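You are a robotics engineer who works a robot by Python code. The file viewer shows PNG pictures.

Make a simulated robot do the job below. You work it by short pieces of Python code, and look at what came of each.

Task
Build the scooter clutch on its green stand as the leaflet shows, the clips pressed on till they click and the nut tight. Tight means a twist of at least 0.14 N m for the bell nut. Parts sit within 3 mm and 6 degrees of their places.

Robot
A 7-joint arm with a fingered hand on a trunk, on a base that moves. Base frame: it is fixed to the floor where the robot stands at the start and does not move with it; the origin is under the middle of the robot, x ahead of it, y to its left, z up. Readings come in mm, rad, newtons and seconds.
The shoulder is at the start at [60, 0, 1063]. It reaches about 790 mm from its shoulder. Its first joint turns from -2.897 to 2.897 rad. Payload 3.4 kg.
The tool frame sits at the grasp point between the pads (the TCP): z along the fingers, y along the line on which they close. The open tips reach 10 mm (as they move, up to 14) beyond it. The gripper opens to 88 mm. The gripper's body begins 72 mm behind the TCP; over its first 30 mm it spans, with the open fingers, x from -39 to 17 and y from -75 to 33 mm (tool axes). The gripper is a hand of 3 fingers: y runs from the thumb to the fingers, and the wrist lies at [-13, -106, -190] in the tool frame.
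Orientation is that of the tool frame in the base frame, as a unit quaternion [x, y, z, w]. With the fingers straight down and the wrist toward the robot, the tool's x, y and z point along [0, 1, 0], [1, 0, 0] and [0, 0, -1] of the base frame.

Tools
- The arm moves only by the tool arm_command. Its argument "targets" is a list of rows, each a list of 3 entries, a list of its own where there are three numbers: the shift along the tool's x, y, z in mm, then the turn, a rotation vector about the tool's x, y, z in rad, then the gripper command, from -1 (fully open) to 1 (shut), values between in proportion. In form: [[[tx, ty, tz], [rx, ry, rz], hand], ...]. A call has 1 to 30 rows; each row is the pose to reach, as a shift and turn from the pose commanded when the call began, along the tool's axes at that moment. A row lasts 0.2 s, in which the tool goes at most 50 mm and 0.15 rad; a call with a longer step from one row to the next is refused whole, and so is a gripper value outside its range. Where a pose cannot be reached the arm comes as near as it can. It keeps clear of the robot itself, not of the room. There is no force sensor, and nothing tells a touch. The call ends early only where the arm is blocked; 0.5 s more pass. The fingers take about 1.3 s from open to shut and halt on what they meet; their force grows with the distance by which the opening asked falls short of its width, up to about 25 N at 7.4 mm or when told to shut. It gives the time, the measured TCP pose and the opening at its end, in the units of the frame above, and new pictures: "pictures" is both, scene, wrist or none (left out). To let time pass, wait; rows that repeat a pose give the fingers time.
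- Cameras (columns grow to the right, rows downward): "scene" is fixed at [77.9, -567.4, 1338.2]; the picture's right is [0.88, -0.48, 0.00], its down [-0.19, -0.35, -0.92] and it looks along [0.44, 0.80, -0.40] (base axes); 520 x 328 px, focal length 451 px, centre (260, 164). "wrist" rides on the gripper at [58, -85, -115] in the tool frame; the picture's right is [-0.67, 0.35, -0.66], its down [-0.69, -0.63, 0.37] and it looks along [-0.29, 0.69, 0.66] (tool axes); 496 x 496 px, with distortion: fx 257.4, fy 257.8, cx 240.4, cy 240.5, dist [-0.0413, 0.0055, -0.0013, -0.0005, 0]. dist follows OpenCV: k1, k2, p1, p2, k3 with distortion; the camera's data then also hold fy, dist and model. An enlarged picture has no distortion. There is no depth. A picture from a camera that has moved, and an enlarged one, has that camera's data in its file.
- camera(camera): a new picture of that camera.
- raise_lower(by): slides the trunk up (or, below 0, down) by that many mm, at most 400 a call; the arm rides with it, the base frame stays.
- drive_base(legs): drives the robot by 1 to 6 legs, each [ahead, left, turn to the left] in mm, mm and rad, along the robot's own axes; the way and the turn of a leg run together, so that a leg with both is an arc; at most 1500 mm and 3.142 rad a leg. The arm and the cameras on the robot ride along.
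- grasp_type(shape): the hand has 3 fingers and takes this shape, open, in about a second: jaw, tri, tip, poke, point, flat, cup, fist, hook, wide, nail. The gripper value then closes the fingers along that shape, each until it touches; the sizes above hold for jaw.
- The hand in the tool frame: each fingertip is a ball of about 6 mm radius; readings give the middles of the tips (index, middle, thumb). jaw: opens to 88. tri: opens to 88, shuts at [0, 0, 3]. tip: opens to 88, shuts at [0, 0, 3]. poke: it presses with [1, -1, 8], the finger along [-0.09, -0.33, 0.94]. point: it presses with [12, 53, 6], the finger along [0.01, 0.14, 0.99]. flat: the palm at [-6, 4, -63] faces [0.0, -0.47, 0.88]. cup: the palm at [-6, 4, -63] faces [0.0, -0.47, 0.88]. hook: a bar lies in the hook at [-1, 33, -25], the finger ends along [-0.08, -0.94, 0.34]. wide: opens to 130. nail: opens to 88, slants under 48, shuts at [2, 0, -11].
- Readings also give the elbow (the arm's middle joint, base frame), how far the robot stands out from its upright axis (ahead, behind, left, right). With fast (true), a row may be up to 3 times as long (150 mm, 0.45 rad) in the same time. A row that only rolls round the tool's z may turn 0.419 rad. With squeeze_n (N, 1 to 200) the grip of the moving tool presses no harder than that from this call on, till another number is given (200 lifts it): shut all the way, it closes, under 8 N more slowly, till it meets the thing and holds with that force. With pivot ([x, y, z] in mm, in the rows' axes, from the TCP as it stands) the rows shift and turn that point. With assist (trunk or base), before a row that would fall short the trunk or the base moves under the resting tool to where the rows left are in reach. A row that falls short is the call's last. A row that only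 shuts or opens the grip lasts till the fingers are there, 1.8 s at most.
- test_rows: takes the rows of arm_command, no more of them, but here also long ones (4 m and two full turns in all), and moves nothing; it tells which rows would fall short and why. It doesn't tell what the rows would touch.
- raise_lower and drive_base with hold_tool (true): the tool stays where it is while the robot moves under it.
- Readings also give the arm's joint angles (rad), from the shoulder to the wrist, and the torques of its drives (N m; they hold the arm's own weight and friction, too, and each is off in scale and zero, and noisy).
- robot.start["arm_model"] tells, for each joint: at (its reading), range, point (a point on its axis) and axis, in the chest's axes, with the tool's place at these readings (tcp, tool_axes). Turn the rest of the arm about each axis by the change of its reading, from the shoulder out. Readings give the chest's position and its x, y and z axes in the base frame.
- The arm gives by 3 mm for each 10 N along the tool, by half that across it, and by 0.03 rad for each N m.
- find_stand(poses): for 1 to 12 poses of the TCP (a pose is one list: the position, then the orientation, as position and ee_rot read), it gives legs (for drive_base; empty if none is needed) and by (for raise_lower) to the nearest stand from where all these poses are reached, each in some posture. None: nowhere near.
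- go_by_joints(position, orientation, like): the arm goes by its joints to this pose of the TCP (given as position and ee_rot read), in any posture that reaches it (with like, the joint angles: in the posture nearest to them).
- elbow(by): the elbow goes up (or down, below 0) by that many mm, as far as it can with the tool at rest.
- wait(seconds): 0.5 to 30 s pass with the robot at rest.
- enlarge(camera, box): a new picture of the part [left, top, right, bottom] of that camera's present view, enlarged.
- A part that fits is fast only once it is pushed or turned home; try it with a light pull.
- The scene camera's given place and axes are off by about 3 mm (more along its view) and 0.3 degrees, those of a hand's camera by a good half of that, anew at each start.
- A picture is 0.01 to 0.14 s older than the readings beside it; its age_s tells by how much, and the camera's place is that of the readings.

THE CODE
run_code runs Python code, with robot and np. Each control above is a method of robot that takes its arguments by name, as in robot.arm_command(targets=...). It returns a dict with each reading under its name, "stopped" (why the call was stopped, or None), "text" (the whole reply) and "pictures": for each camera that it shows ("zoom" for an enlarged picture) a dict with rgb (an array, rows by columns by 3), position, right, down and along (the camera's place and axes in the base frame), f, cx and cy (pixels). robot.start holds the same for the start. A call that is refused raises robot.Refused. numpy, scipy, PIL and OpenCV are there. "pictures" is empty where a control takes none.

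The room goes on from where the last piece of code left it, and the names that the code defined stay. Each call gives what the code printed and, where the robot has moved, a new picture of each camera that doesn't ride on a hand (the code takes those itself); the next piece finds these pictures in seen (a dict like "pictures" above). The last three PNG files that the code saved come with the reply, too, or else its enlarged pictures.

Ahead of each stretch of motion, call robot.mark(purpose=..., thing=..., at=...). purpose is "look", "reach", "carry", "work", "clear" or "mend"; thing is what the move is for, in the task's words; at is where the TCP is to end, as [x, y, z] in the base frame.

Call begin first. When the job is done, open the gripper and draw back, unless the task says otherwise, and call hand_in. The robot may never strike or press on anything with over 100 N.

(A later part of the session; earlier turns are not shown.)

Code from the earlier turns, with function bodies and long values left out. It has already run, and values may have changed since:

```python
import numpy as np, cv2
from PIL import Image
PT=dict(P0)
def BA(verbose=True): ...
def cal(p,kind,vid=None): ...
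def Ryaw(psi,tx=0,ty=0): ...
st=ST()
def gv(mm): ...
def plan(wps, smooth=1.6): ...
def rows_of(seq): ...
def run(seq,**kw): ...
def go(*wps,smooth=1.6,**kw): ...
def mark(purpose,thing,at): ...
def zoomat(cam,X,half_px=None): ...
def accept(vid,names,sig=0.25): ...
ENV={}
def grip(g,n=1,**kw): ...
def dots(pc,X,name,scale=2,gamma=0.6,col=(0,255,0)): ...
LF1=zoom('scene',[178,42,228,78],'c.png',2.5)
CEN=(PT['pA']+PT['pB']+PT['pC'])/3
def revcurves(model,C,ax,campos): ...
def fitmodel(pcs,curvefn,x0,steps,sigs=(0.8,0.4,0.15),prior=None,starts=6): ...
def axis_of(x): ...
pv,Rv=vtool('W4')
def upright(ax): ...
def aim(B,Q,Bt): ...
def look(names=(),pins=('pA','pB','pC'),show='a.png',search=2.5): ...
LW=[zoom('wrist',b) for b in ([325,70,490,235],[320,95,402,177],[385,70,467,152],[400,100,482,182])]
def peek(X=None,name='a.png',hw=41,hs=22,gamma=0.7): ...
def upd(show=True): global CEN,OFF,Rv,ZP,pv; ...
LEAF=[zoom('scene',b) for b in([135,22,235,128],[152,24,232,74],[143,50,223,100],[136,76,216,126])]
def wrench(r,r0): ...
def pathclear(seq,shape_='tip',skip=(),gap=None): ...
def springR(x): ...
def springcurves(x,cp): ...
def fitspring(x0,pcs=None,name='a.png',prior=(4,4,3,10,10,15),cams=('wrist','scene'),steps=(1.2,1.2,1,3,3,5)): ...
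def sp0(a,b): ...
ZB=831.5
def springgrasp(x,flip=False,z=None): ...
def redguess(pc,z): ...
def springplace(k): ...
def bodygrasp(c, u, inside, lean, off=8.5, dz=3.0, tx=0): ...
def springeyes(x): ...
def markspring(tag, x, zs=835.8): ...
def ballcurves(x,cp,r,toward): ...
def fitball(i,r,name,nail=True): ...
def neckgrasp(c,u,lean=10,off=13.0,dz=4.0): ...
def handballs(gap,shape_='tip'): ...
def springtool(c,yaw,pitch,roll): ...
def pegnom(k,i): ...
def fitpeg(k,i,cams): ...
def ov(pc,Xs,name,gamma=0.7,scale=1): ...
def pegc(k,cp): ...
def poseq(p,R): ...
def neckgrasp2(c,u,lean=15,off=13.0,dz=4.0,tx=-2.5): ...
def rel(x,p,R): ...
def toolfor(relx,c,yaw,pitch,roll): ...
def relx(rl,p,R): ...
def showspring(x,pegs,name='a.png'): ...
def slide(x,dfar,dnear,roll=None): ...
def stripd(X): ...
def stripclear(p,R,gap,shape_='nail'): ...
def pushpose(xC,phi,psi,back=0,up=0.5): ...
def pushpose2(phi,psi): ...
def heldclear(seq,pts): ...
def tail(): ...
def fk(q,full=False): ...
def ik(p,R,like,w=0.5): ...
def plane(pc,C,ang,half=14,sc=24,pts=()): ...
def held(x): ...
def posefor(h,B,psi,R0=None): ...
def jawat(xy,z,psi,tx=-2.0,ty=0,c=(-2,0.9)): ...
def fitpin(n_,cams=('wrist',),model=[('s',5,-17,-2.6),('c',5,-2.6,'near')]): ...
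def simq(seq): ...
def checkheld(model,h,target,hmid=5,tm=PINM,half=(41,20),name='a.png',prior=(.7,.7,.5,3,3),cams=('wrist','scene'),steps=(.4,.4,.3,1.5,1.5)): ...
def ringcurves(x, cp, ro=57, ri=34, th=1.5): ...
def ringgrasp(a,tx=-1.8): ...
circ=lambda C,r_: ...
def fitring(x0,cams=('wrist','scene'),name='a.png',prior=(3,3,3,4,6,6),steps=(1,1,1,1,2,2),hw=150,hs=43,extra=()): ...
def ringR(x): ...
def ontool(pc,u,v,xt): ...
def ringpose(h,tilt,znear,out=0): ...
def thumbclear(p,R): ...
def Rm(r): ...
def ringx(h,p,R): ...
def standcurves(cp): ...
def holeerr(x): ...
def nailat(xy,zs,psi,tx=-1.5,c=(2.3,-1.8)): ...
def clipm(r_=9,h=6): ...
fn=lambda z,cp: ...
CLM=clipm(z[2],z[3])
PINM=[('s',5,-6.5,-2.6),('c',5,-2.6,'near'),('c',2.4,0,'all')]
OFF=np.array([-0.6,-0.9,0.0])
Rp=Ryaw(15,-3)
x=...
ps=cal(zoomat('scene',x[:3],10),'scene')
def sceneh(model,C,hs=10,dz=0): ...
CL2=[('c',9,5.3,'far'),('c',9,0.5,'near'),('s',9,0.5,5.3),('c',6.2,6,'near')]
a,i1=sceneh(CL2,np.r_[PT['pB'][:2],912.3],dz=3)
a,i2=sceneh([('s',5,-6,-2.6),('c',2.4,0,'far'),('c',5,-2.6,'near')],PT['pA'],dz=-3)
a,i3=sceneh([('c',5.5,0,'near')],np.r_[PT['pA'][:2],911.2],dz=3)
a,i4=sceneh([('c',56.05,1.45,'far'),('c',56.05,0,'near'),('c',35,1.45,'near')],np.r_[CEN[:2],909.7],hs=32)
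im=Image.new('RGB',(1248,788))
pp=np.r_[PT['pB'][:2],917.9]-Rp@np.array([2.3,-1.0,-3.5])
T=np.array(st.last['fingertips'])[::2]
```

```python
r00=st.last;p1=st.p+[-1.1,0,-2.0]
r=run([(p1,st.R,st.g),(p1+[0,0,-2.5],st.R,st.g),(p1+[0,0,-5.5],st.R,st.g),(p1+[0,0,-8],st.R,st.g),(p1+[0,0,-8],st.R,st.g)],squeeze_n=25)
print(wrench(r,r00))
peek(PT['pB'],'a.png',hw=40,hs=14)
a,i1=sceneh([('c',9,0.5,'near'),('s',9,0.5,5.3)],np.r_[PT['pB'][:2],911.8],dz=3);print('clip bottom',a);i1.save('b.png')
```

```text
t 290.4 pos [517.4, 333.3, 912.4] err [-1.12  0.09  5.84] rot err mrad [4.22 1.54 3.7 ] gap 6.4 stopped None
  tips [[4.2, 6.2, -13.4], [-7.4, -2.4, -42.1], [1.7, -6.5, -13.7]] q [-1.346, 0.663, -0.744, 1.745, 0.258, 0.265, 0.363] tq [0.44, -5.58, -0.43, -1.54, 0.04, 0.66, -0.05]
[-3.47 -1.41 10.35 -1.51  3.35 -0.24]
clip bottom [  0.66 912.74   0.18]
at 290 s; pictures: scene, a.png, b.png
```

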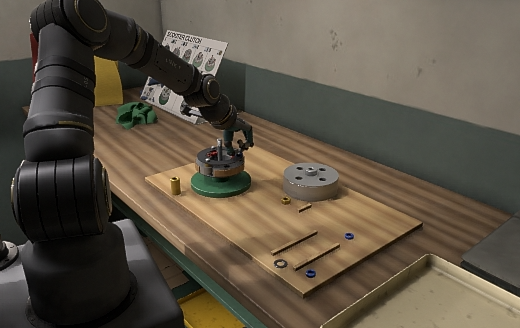

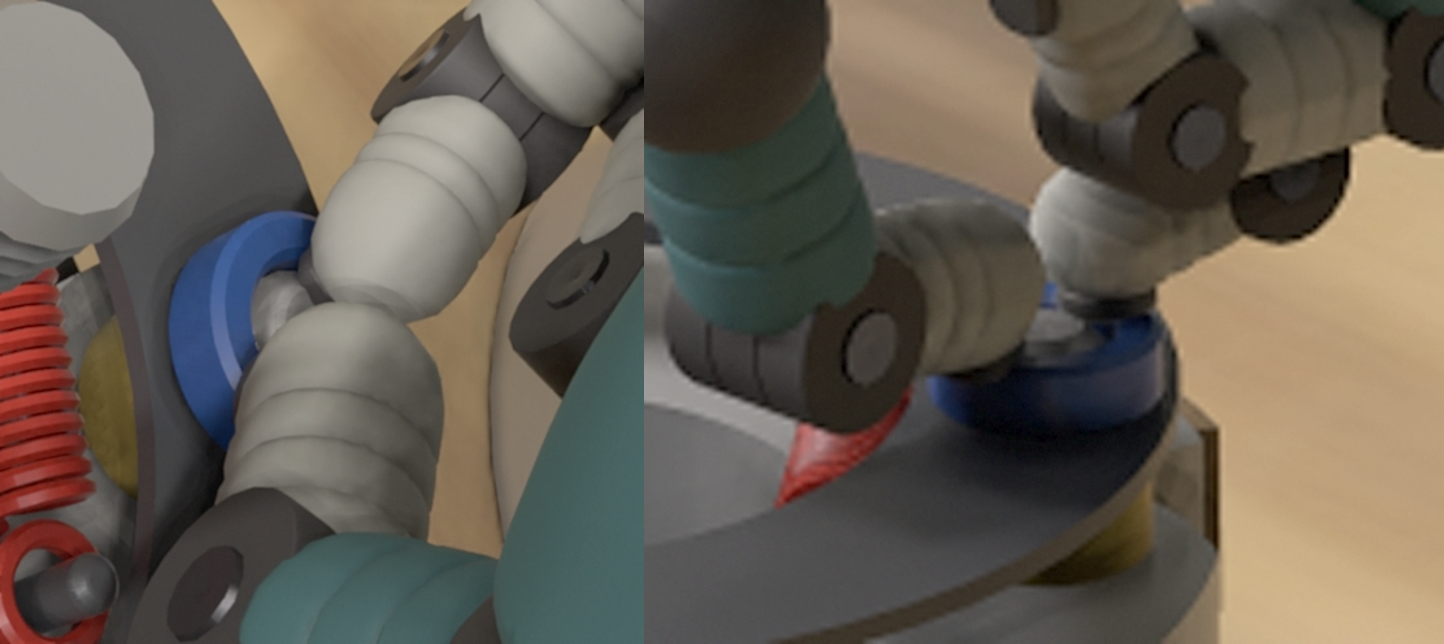

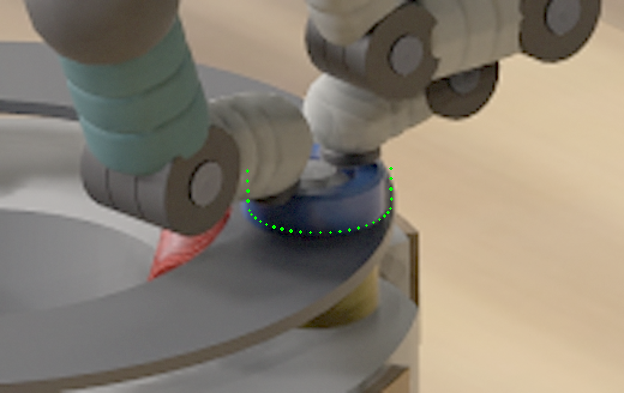

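```python
ims=[Image.fromarray(l['rgb']) for l in LW]+[Image.fromarray(LF1['rgb'])];print([i.size for i in ims])
im=Image.new('RGB',(1488,992));[im.paste(i,(496*(k%3),496*(k//3))) for k,i in enumerate(ims)];im.save('a.png')
ims=[Image.fromarray(l['rgb']) for l in LEAF];print([i.size for i in ims])
im=Image.new('RGB',(1040,656));[im.paste(i,(520*(k%2),328*(k//2))) for k,i in enumerate(ims)];im.save('b.png')
```

```text
[(496, 496), (496, 496), (496, 496), (496, 496), (520, 328)]
[(520, 328), (520, 328), (520, 328), (520, 328)]
at 290 s; pictures: a.png, b.png
```

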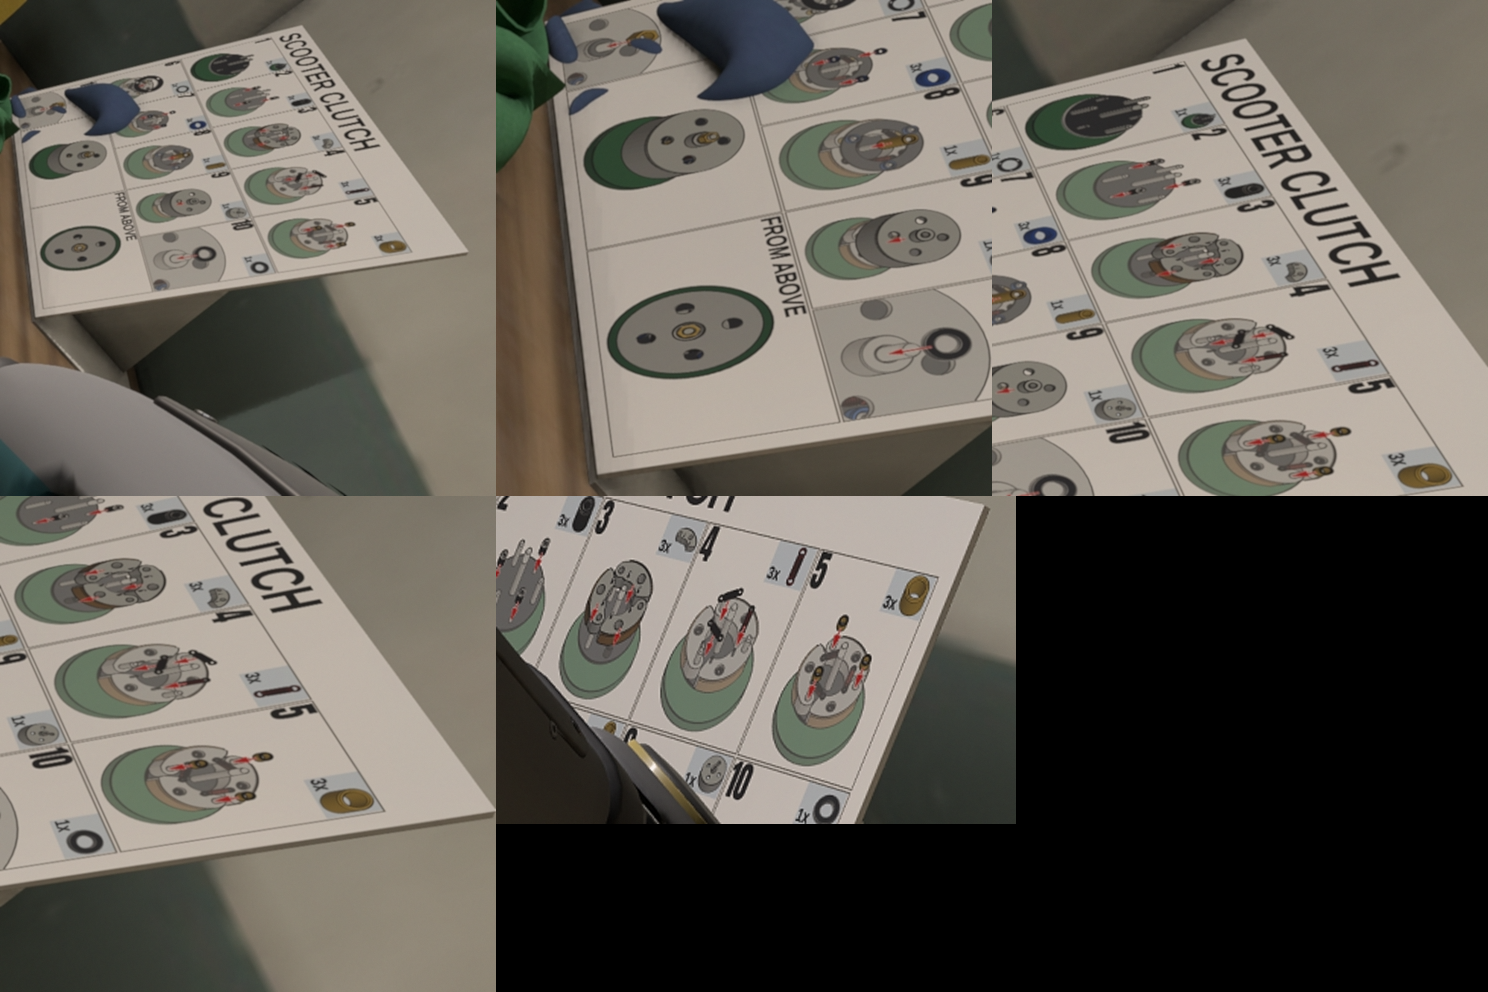

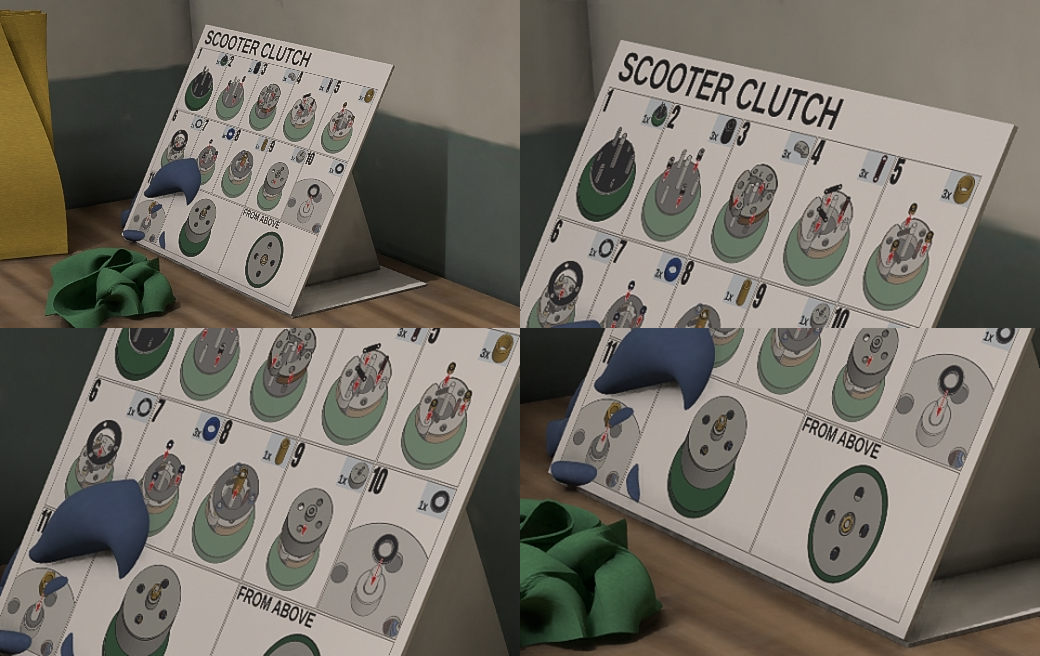

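```python
p0=st.p+[0,0,8.5]
r=run([(st.p+[0,0,5],st.R,st.g),(p0,st.R,gv(10)),(p0,st.R,gv(10))],squeeze_n=25);r00=r
T=np.array(st.last['fingertips'])[::2];mid=T.mean(0);print(mid)
p1=p0-st.R@np.array([0,mid[1]+0.1,0])
r=run([(p1+[0,0,-d],st.R,st.g) for d in(2,5,8,11,13.5,13.5)],squeeze_n=25)
print(wrench(r,r00))
peek(PT['pB'],'a.png',hw=40,hs=14)
```

```text
t 291.4 pos [516.9, 331.3, 914.0] err [-1.62 -1.91 -1.06] rot err mrad [-3.78  7.61  6.35] gap 8.6 stopped None
  tips [[3.4, 10.5, -9.8], [-7.0, -2.1, -40.4], [2.0, -10.8, -10.8]] q [-1.356, 0.654, -0.752, 1.744, 0.251, 0.281, 0.367] tq [0.16, -9.68, -2.68, -4.47, 0.0, -0.43, 0.05]
[  2.7   -0.15 -10.3 ]
t 293.2 pos [518.5, 330.4, 909.2] err [-0.07 -2.82  7.64] rot err mrad [ 5.04 -4.06  0.88] gap 9.4 stopped None
  tips [[4.1, 4.8, -15.2], [-6.1, -2.7, -43.7], [1.4, -5.8, -15.5]] q [-1.344, 0.67, -0.742, 1.745, 0.258, 0.257, 0.368] tq [-0.32, -3.46, 0.72, 0.49, -0.06, 1.01, -0.12]
clock: 293.2
position: [518.5, 330.4, 909.2]
ee_rot: [0.608, 0.793, 0.024, 0.016]
finger_gap: 9.4
shape: nail
fingertips: [[4.1, 4.8, -15.2], [-6.1, -2.7, -43.7], [1.4, -5.8, -15.5]]
joint angles: [-1.344, 0.67, -0.742, 1.745, 0.258, 0.257, 0.368]
joint torques: [-0.32, -3.46, 0.72, 0.49, -0.06, 1.01, -0.12]
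elbow: [166.0, 171.5, 1250.6]
joints allow a turn about the tool's z of: [1.571, -2.269]
trunk travel left (down, up): [-536.0, 54.0]
robot x, y, heading: [47.8, -1.7, -0.003]
stands out: [515.0, 261.0, 377.0, 237.0]
chest position: [43.9, 0.9, 1061.8]
chest axes: [[1.0, -0.0002, 0.0014], [0.0002, 1.0, -0.0004], [-0.0014, 0.0004, 1.0]]
[ 1.46 -0.09 15.38 -0.17 -0.34  0.01]
at 293 s; pictures: scene, a.png
```

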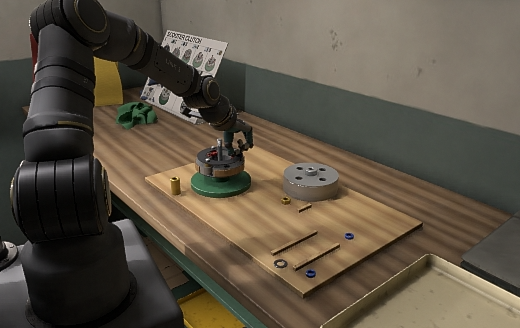

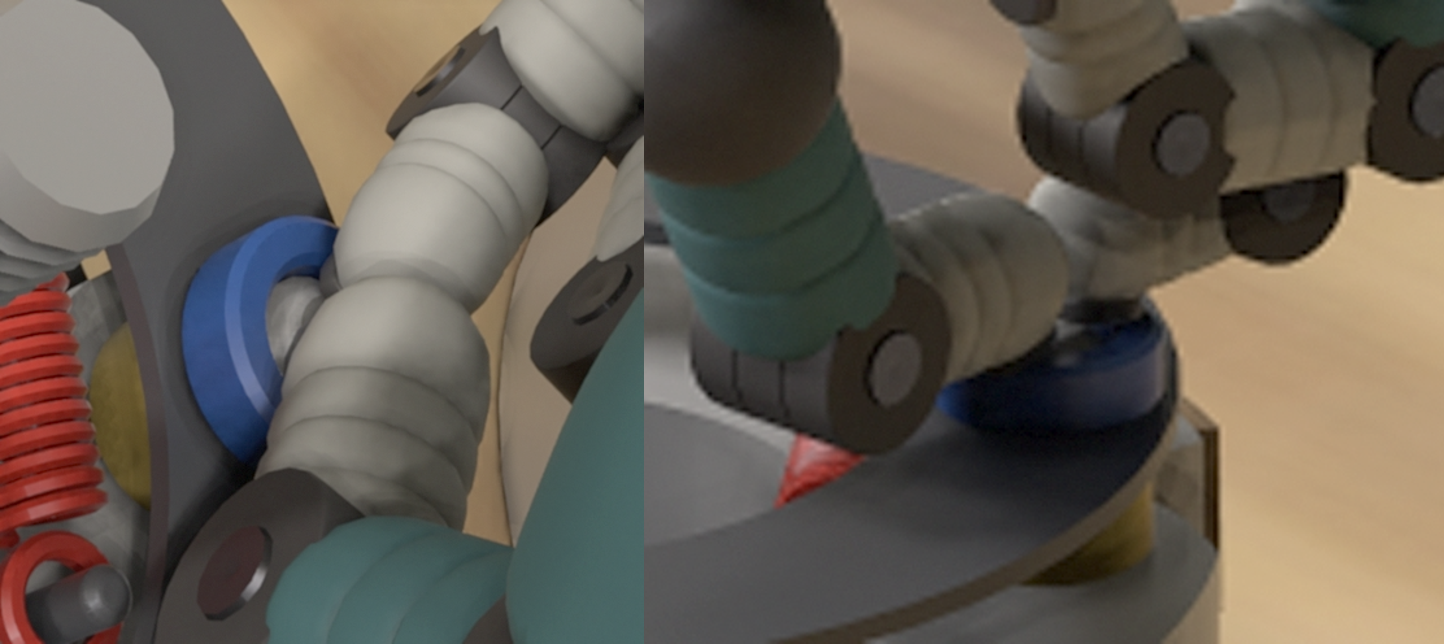

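```python
OFF=np.array([-0.9,-1.2,0.2])
p0=st.p+[0,0,15.5]
Rg=Ryaw(15,-1.5);pg=np.r_[PT['pB'][:2],912.3]-Rg@np.array([2.3,-2.0,-3.5])
r=run([(st.p+[0,0,8],st.R,st.g),(p0,st.R,gv(16)),(p0,st.R,gv(27)),(p0,st.R,gv(27))],squeeze_n=8)
r=go(dict(p=pg-OFF,R=Rg,v=4),smooth=1.0);r00=r
r=grip(1,squeeze_n=8);r01=r
peek(PT['pB'],'b.png',hw=40,hs=14)
r=run([(st.p+[0,0,2],st.R,1),(st.p+[0,0,3.6],st.R,1),(st.p+[0,0,3.6],st.R,1)],squeeze_n=8)
print(wrench(r,r00))
peek(PT['pB'],'a.png',hw=40,hs=14)
```

```text
t 294.5 pos [516.8, 331.6, 917.0] err [-1.77 -1.62 -0.06] rot err mrad [-3.34  4.82  3.53] gap 27.0 stopped None
  tips [[1.3, 18.4, -11.3], [-7.2, -4.3, -40.1], [1.1, -20.3, -11.1]] q [-1.365, 0.651, -0.761, 1.747, 0.246, 0.284, 0.372] tq [0.24, -9.96, -2.55, -4.26, -0.02, -0.43, 0.09]
t 295.7 pos [519.2, 332.6, 908.7] err [-0.94 -1.37  0.05] rot err mrad [-5.08  1.24  3.52] gap 27.0 stopped None
  tips [[1.3, 18.4, -11.3], [-7.2, -4.3, -40.1], [1.1, -20.3, -11.1]] q [-1.325, 0.674, -0.728, 1.716, 0.257, 0.304, 0.36] tq [0.44, -9.67, -2.35, -4.49, 0.02, -0.39, 0.05]
t 297.3 pos [519.2, 332.5, 908.8] err [-0.94 -1.47  0.15] rot err mrad [-5.08  1.24  3.52] gap 13.0 stopped None
  tips [[2.0, 10.6, -10.3], [-6.9, -3.6, -45.0], [1.4, -13.4, -11.4]] q [-1.325, 0.674, -0.726, 1.716, 0.257, 0.304, 0.358] tq [-0.06, -10.36, -2.01, -4.47, 0.07, -0.45, 0.07]
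t 298.1 pos [518.8, 331.8, 911.5] err [-1.34 -2.17 -0.75] rot err mrad [-7.9   0.89  4.7 ] gap 11.3 stopped None
  tips [[2.1, 10.4, -10.5], [-6.2, -2.0, -48.7], [1.4, -13.4, -11.4]] q [-1.33, 0.668, -0.733, 1.717, 0.253, 0.309, 0.36] tq [-0.86, -11.96, -2.73, -5.4, 0.02, -0.42, 0.11]
[ 6.31  1.45 -6.57  1.65 -6.35  0.24]
at 298 s; pictures: scene, b.png, a.png
```

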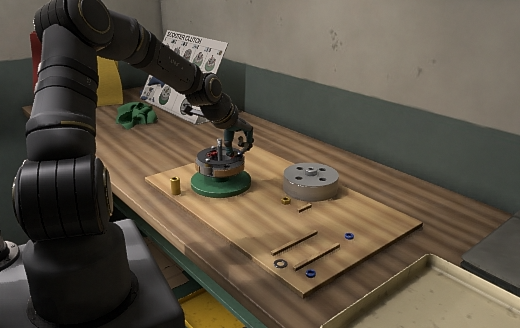

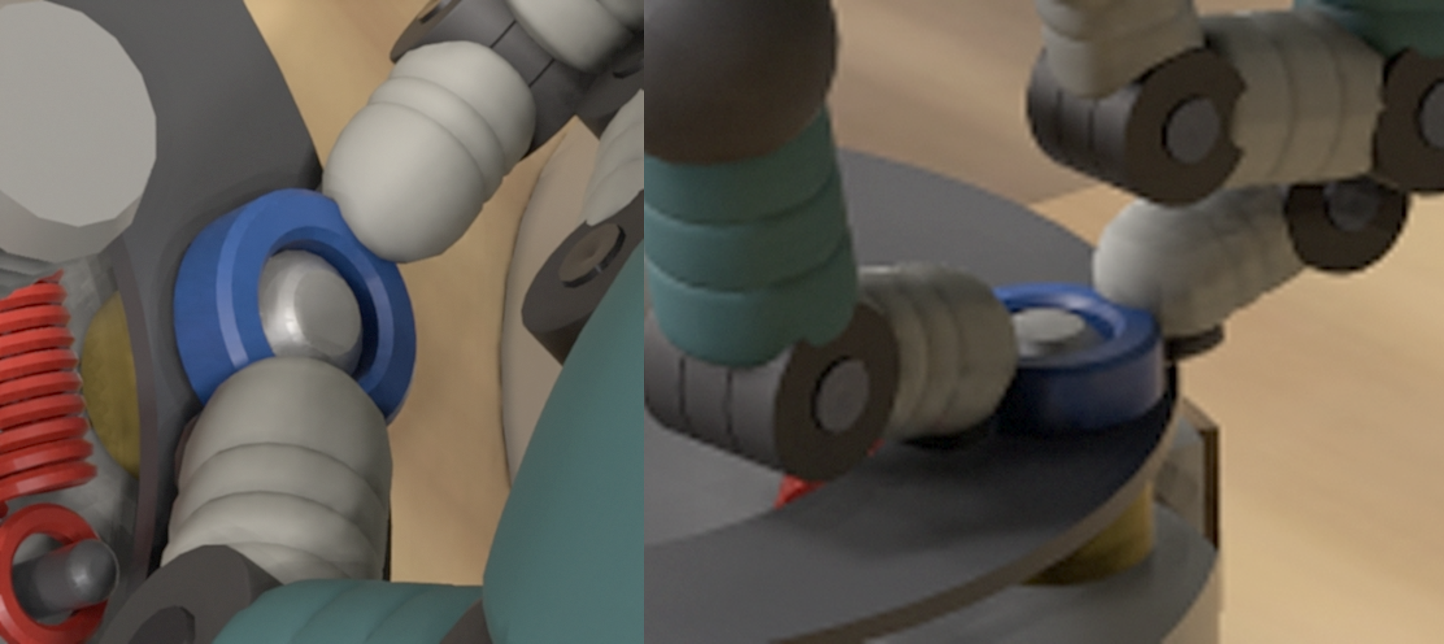

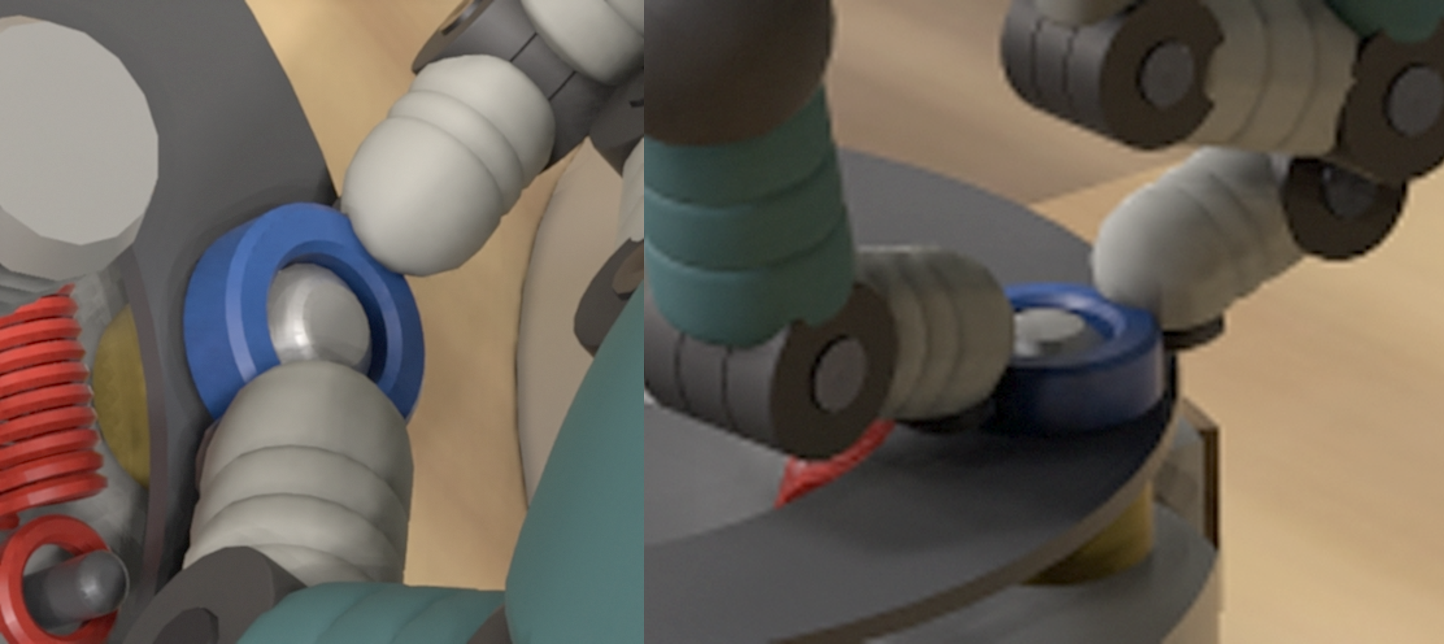

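```python
ENV['clB']=(PT['pB'][:2].copy(),9,918)
mark('clear','blue clip',st.p+[0,0,20])
r=run([(st.p+[0,0,-1],st.R,gv(18)),(st.p+[0,0,-1],st.R,gv(27))],squeeze_n=8)
OFF=np.array([0.3,-1.2,0.8])
pg,Rg=nailat(PT['clip2'],ZB,-16);ph=pg+[0,0,11]-OFF
seq=plan([dict(p=st.p+[0,0,11],v=8),dict(p=st.p+[14,-22,22],v=26),dict(p=[590,130,905],R=Rg,v=48),dict(p=ph+[-3,14,28],v=42),dict(p=ph+[0,0,9],v=22),dict(p=ph,v=10)])
print(len(seq),pathclear(seq[1:],'nail'),stripclear(pg,Rg,28));t=robot.test_rows(targets=rows_of(seq))['text'];print(t)
assert 'every row' in t
mark('reach','blue clip',pg)
r=run(seq)
look(['clip2','nut'],pins=(),show='a.png')
peek(PT['clip2'],'b.png',hw=70,hs=25)
```

```text
t 299.6 pos [518.3, 331.6, 911.9] err [-1.84 -2.37  0.65] rot err mrad [-6.3  -0.34  3.5 ] gap 26.8 stopped None
  tips [[1.1, 20.0, -10.1], [-7.1, -3.0, -39.1], [1.2, -19.9, -11.0]] q [-1.33, 0.668, -0.733, 1.716, 0.253, 0.309, 0.361] tq [0.14, -10.14, -2.68, -4.38, -0.03, -0.4, 0.06]
13 [(11.3, 'thumb', 'clB', 0), (20.8, 'thumb', 'clB', 1), (34.2, 'thumb', 'ring', 2)] {'thumb': 12.6, 'index': 51.5, 'middle': 30.8, 'flange': 70.5, 'cam': 91.0, 'tk': 12.8, 'ik': 63.5}
every row is in reach
fingertips at the last pose, as now bent (base frame): [[627.0, 12.0, 849.0], [602.0, 11.0, 879.0], [589.0, 23.0, 849.0]]
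t 302.8 pos [609.2, 15.5, 838.5] err [ 1.34 -2.24  0.25] rot err mrad [-0.38  1.95  3.85] gap 26.9 stopped None
  tips [[1.1, 20.0, -10.1], [-7.1, -3.0, -39.1], [1.2, -19.9, -11.0]] q [-0.499, 0.693, -0.487, 1.868, 0.333, 0.031, 0.154] tq [0.44, -10.13, -1.66, -3.96, 0.0, -0.37, 0.07]
W76 {'clip2': [1.6, -1.1]}
at 303 s; pictures: scene, a.png, b.png
```

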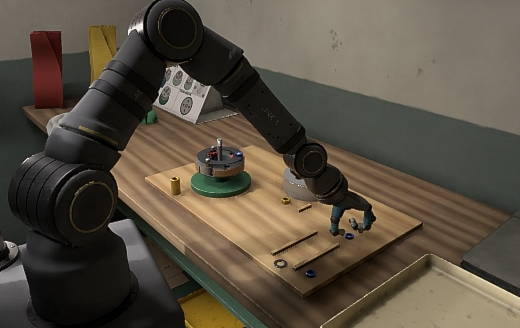

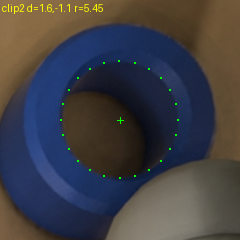

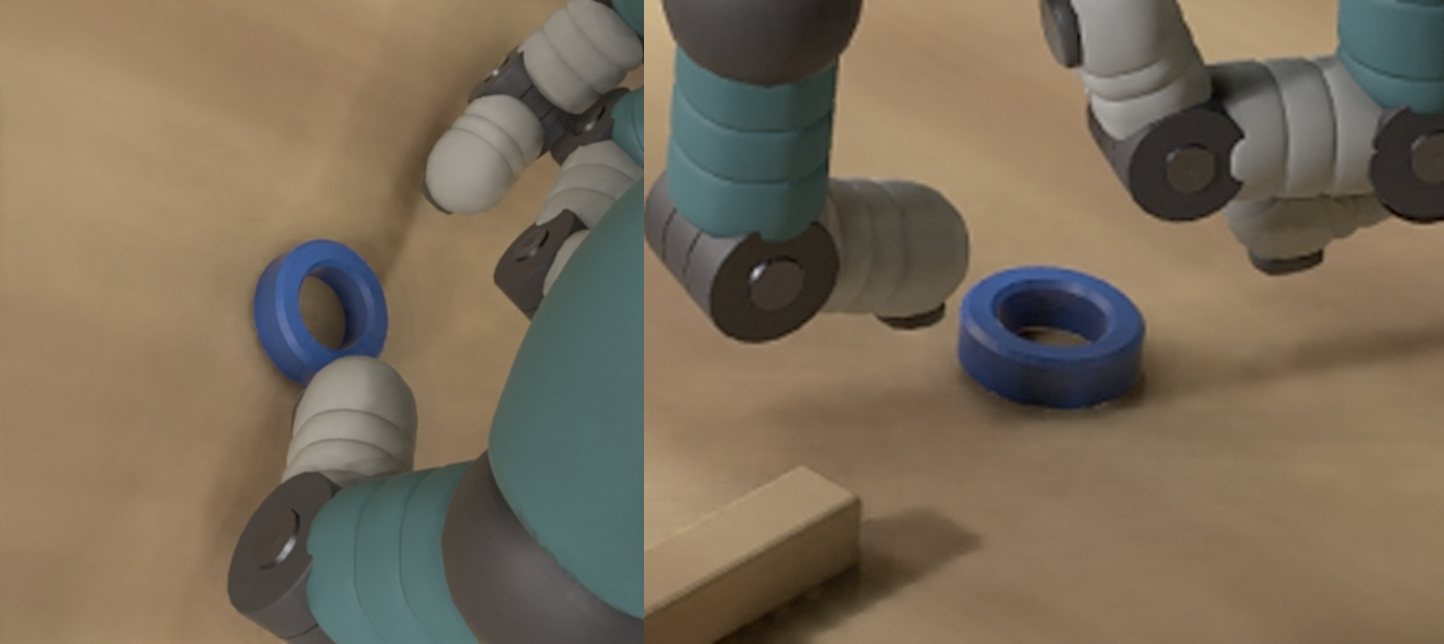

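```python
accept(st.vid,['clip2'],0.2);BA(False);upd()
pg,Rg=nailat(PT['clip2'],ZB-0.7,-16,tx=-2.8)
r=go(dict(p=pg-OFF+[0,0,4],R=Rg,v=7),dict(p=pg-OFF,v=4),smooth=1.0)
r=grip(1,squeeze_n=5)
look([],pins=(),show=None);upd()
x=checkheld(CLM,(Rv.T@(np.r_[PT['clip2'][:2],ZB]-pv),Rv.T@[0,0,1.]),PT['clip2'],hmid=4,half=(35,14),prior=(1.5,1.5,.7,3,3),steps=(.7,.7,.3,1.5,1.5),name='b.png')
hC=held(x);print(hC)
```

```text
OFF [ 0.7  -3.1   0.45] rot [1.01 1.99 1.72] CEN [477.9  359.43 917.93]
t 304.1 pos [607.2, 18.1, 828.1] err [-0.4  -1.49  1.16] rot err mrad [-7.32  1.34  3.68] gap 27.0 stopped None
  tips [[1.1, 20.0, -10.1], [-7.1, -3.0, -39.1], [1.5, -20.2, -12.1]] q [-0.52, 0.724, -0.492, 1.881, 0.344, -0.026, 0.168] tq [0.34, -9.51, -1.58, -3.39, -0.01, -0.22, 0.04]
t 305.7 pos [607.0, 18.1, 827.9] err [-0.6  -1.49  0.96] rot err mrad [-5.72  2.54  3.71] gap 11.9 stopped None
  tips [[2.2, 11.5, -10.5], [-7.5, -2.8, -45.1], [2.7, -14.6, -12.7]] q [-0.52, 0.724, -0.49, 1.881, 0.344, -0.026, 0.168] tq [0.2, -10.07, -1.74, -3.35, 0.01, -0.36, 0.04]
W77 {}
OFF [-0.36 -3.05 -0.22] rot [-7.1   4.09  4.13] CEN [477.9  359.43 917.93]
predicted err [ 0.  0. -5.] [ 0. -0.] fit err [-1.37  0.54 -5.08] tilt [ 1.11 -0.98] 0.21
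(array([ 2.65, -2.17, -4.82]), array([-0.02,  0.07, -1.  ]))
at 306 s; pictures: scene, b.png
```

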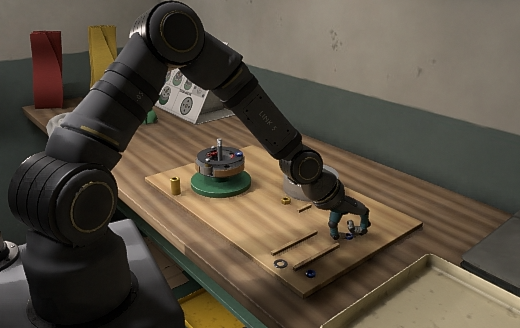

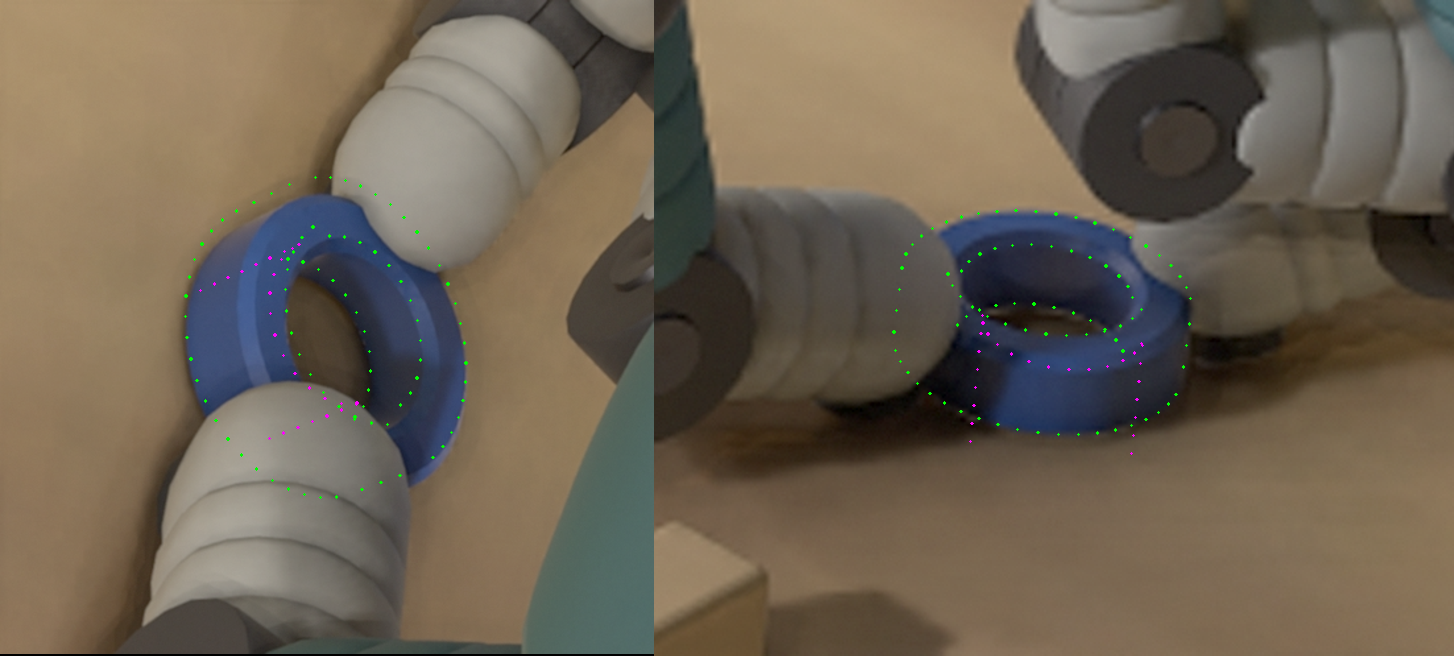

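```python
ax=np.array([0,0.03,-1.]);hC=(np.array([2.2,-2.4,-3.4]),ax/np.linalg.norm(ax))
pH,RH=posefor(hC,PT['pA']+[0,0,4.5],-24);OFF=np.array([-0.3,-1.5,-0.1]);pHc=pH-OFF
seq=plan([dict(p=st.p+[0,0,14],v=9),dict(p=st.p+[-18,35,55],v=35),dict(p=pHc+[2,-55,16],R=RH,v=48),dict(p=pHc+[0,-3,6],v=28),dict(p=pHc,v=7)])
print(len(seq),pathclear(seq,'nail',gap=15));t=robot.test_rows(targets=rows_of(seq))['text'];print(t)
assert 'every row' in t
mark('carry','blue clip',pH)
r=run(seq,squeeze_n=5)
look([],show='a.png')
```

```text
14 [(9.0, 'index', 'pA', 13), (10.5, 'thumb', 'pA', 12), (14.9, 'thumb', 'pA', 11)]
every row is in reach
fingertips at the last pose, as now bent (base frame): [[448.0, 333.0, 930.0], [431.0, 331.0, 964.0], [425.0, 343.0, 931.0]]
t 308.8 pos [438.4, 334.3, 919.4] err [-0.25 -2.64  0.2 ] rot err mrad [-4.27 -2.36  1.29] gap 10.0 stopped None
  tips [[3.8, 8.9, -10.1], [-7.2, -2.5, -47.7], [1.1, -14.6, -11.6]] q [-1.908, 1.08, -1.309, 1.681, 0.475, 0.871, 1.084] tq [-0.36, -8.99, -5.27, -2.31, -0.21, -0.29, 0.09]
W78 {'pA': [-2.5, -0.8], 'pB': [1.7, -0.2], 'pC': [0.7, 0.6]}
at 309 s; pictures: scene, a.png
```

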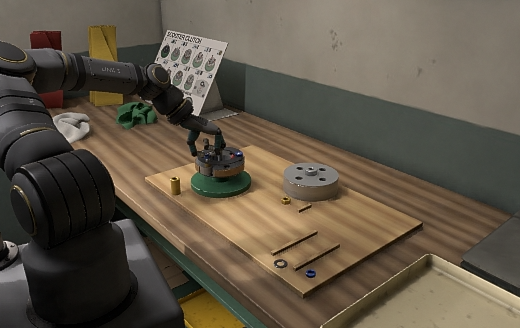

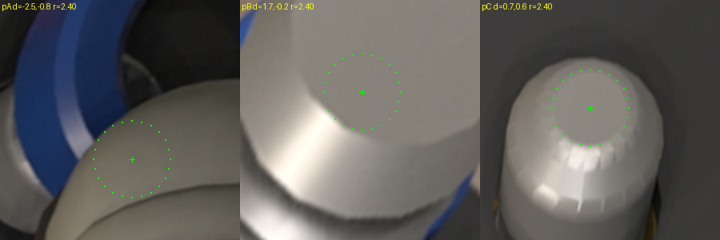

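```python
accept(st.vid,['pC'],0.2);BA(False);upd()
fitpin('pA',('wrist',),model=[('s',5,-6.5,-2.6),('c',5,-2.6,'near')])
x=checkheld(CLM,hC,PT['pA'],hmid=2,tm=PINM,half=(35,14),prior=(1.5,1.5,1.5,6,6),steps=(.6,.6,.6,3,3))
```

```text
OFF [-0.31 -2.19  0.34] rot [-3.21 -1.11  2.63] CEN [477.92 359.44 917.9 ]
wrist pin seen at [-1.8   2.22] 0.32
predicted err [-0.04 -0.69  4.96] [-0.06  0.18] fit err [ 0.01 -0.65  3.57] tilt [-8.7   5.87] 0.24
at 309 s; pictures: a.png
```

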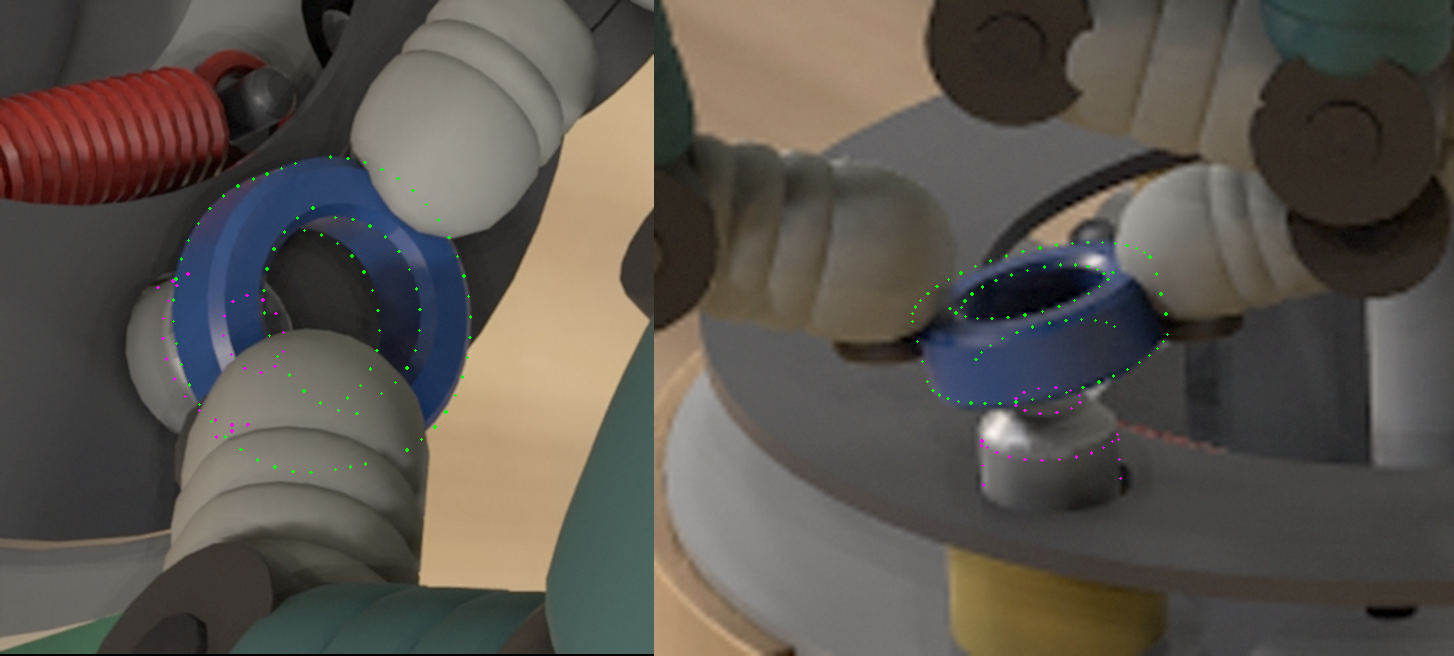

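```python
def seatclip(x,pin,k=0.65,fix=(0,0)):
    global r00
    Q=upright(axis_of(np.r_[0,0,0,x[3]*k,x[4]*k]))
    p1,R1=aim(x[:3]-OFF,Q,PT[pin]+[fix[0],fix[1],1.8]-OFF);p2=p1+[0,0,-8.0]
    r00=st.last;mark('work','blue clip',p2+OFF)
    return go(dict(p=p1,R=R1,v=2.2,w=0.06),dict(p=p2,v=3),smooth=1.0,squeeze_n=6)
hC=(Rv.T@(x[:3]-pv),Rv.T@axis_of(x))
r=seatclip(x,'pA',0.7)
look([],show=None);accept(st.vid,['pC'],0.2);BA(False);upd()
x=checkheld(CLM,hC,PT['pA'],hmid=2,tm=PINM,half=(35,14),prior=(1.5,1.5,2.5,5,5),steps=(.6,.6,1,2,2));print(wrench(r,r00))
```

```text
t 310.4 pos [436.8, 334.3, 910.3] err [-1.62 -3.44  1.21] rot err mrad [-4.31  2.1   2.99] gap 9.8 stopped None
  tips [[3.0, 10.6, -10.0], [-6.9, -2.4, -49.8], [2.5, -13.2, -10.9]] q [-1.824, 1.002, -1.241, 1.674, 0.527, 0.869, 1.012] tq [0.57, -8.17, -3.91, -2.56, -0.07, -0.09, 0.1]
W79 {'pA': [0.9, 0.8], 'pB': [1.8, -2.5], 'pC': [0.4, 0.4]}
OFF [-0.68 -2.21  1.37] rot [-4.35 -0.27  1.59] CEN [477.94 359.45 917.88]
predicted err [-0.37 -0.02 -5.16] [-2.53  1.82] fit err [ 0.23 -0.73 -5.59] tilt [-5.47  4.99] 0.25
[-6.24 -5.71  3.94 -4.93  5.63  0.9 ]
at 310 s; pictures: scene, a.png
```

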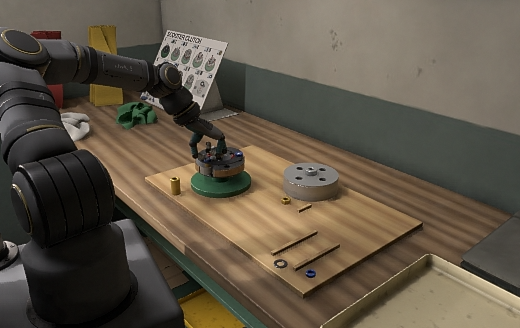

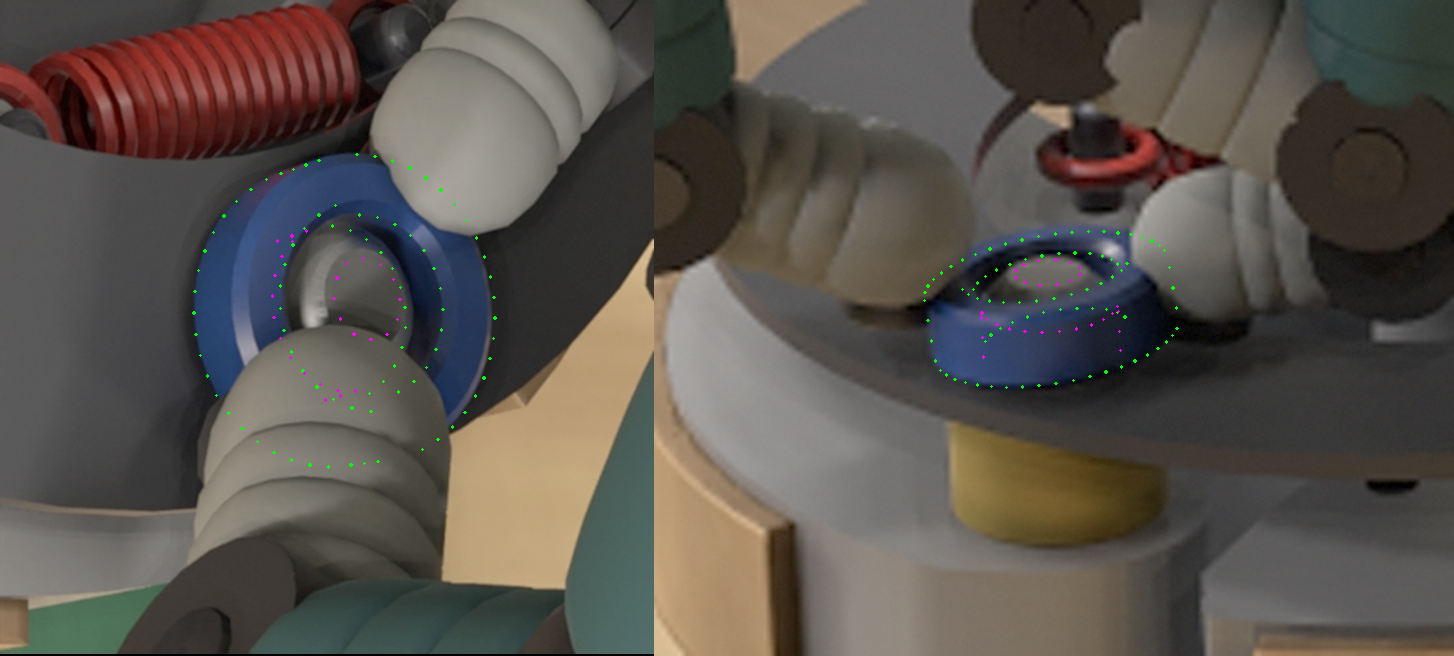

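```python
r=run([(st.p+[0,0.3,-0.5],st.R,1),(st.p+[0,0.5,-2],st.R,1),(st.p+[0,0.5,-4.3],st.R,1),(st.p+[0,0.5,-4.3],st.R,1)],squeeze_n=14)
print(wrench(r,r00))
look([],show=None);accept(st.vid,['pC'],0.2);BA(False);upd()
x=checkheld(CLM,(Rv.T@(np.r_[PT['pA'][:2],912]-pv),Rv.T@[0,0,1.]),PT['pA'],hmid=2,tm=PINM,half=(35,14),prior=(1.5,1.5,2.5,5,5),steps=(.6,.6,1,2,2))
```

```text
t 311.3 pos [436.8, 336.1, 909.3] err [-1.62 -2.14  4.51] rot err mrad [-4.34  2.2   1.32] gap 10.6 stopped None
  tips [[3.0, 10.6, -10.0], [-6.9, -2.4, -49.8], [1.2, -14.1, -12.0]] q [-1.824, 1.004, -1.237, 1.674, 0.529, 0.867, 1.014] tq [0.73, -5.85, -1.12, -1.1, 0.33, -0.15, 0.05]
[-7.39 -5.77 13.79 -5.21  7.6   0.7 ]
W80 {'pA': [1.0, 0.5], 'pB': [-2.5, 2.5], 'pC': [0.9, -1.0]}
OFF [-1.54 -2.68  5.45] rot [-3.91  1.47  3.38] CEN [477.93 359.42 917.9 ]
predicted err [ 0.   0.  -5.9] [-0. -0.] fit err [ 0.19 -0.87 -6.34] tilt [ 1.8  -0.21] 0.23
at 311 s; pictures: scene, a.png
```

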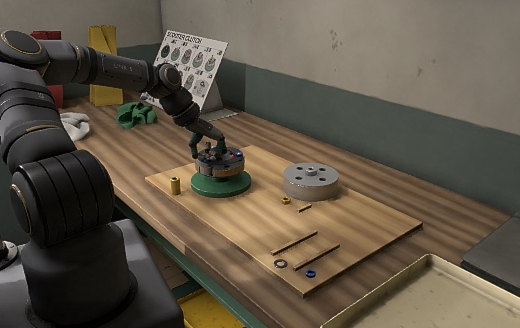

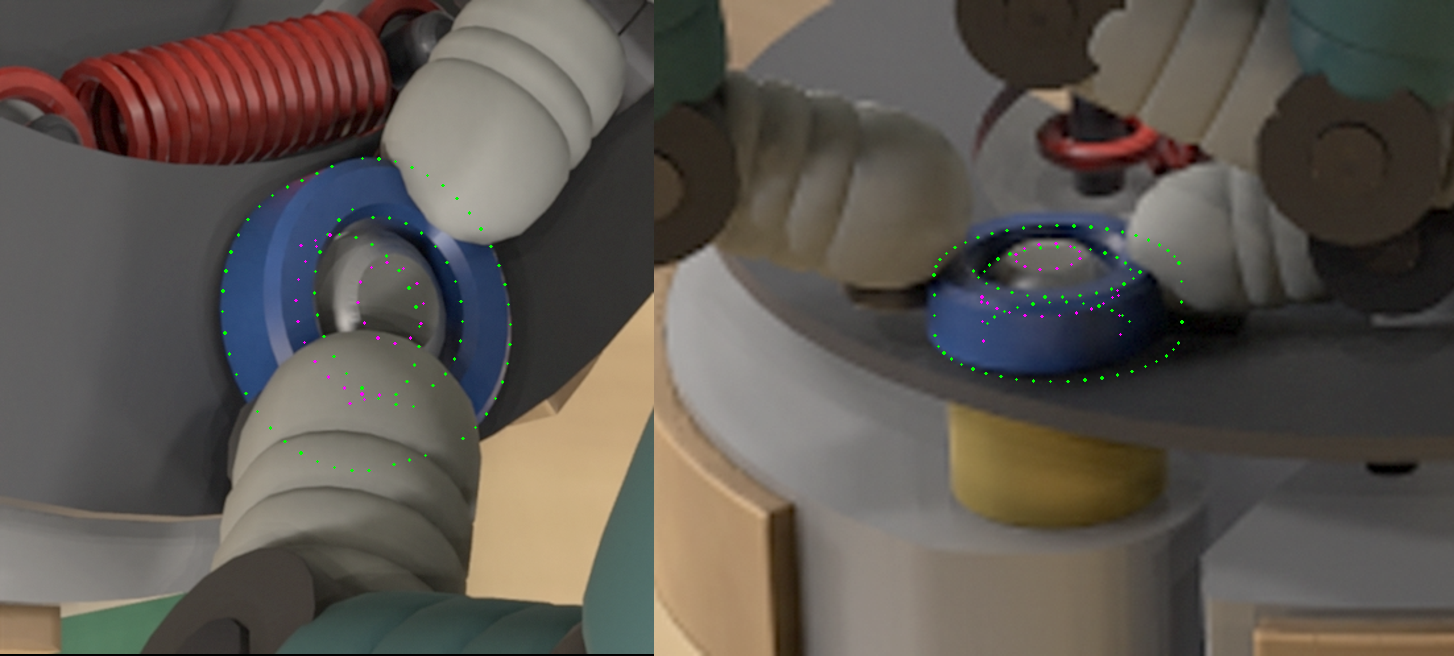

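```python
peek(PT['pA'],'b.png',hw=40,hs=14)
r=run([(st.p+[0,0,4],st.R,1),(st.p+[0,0,7.8],st.R,1),(st.p+[0,0,7.8],st.R,1)],squeeze_n=14)
print(wrench(r,r00))
peek(PT['pA'],'a.png',hw=40,hs=14)
```

```text
t 312.1 pos [436.5, 336.3, 909.9] err [-1.92 -1.94 -2.69] rot err mrad [-6.52  5.55  1.5 ] gap 8.7 stopped None
  tips [[3.0, 10.6, -10.0], [-6.9, -2.4, -49.8], [1.6, -14.1, -11.2]] q [-1.826, 0.998, -1.241, 1.674, 0.524, 0.873, 1.014] tq [-0.82, -10.66, -6.28, -3.99, -0.2, -0.73, 0.09]
[-0.53 -2.15 -4.58 -2.17  0.18  0.09]
at 312 s; pictures: scene, b.png, a.png
```

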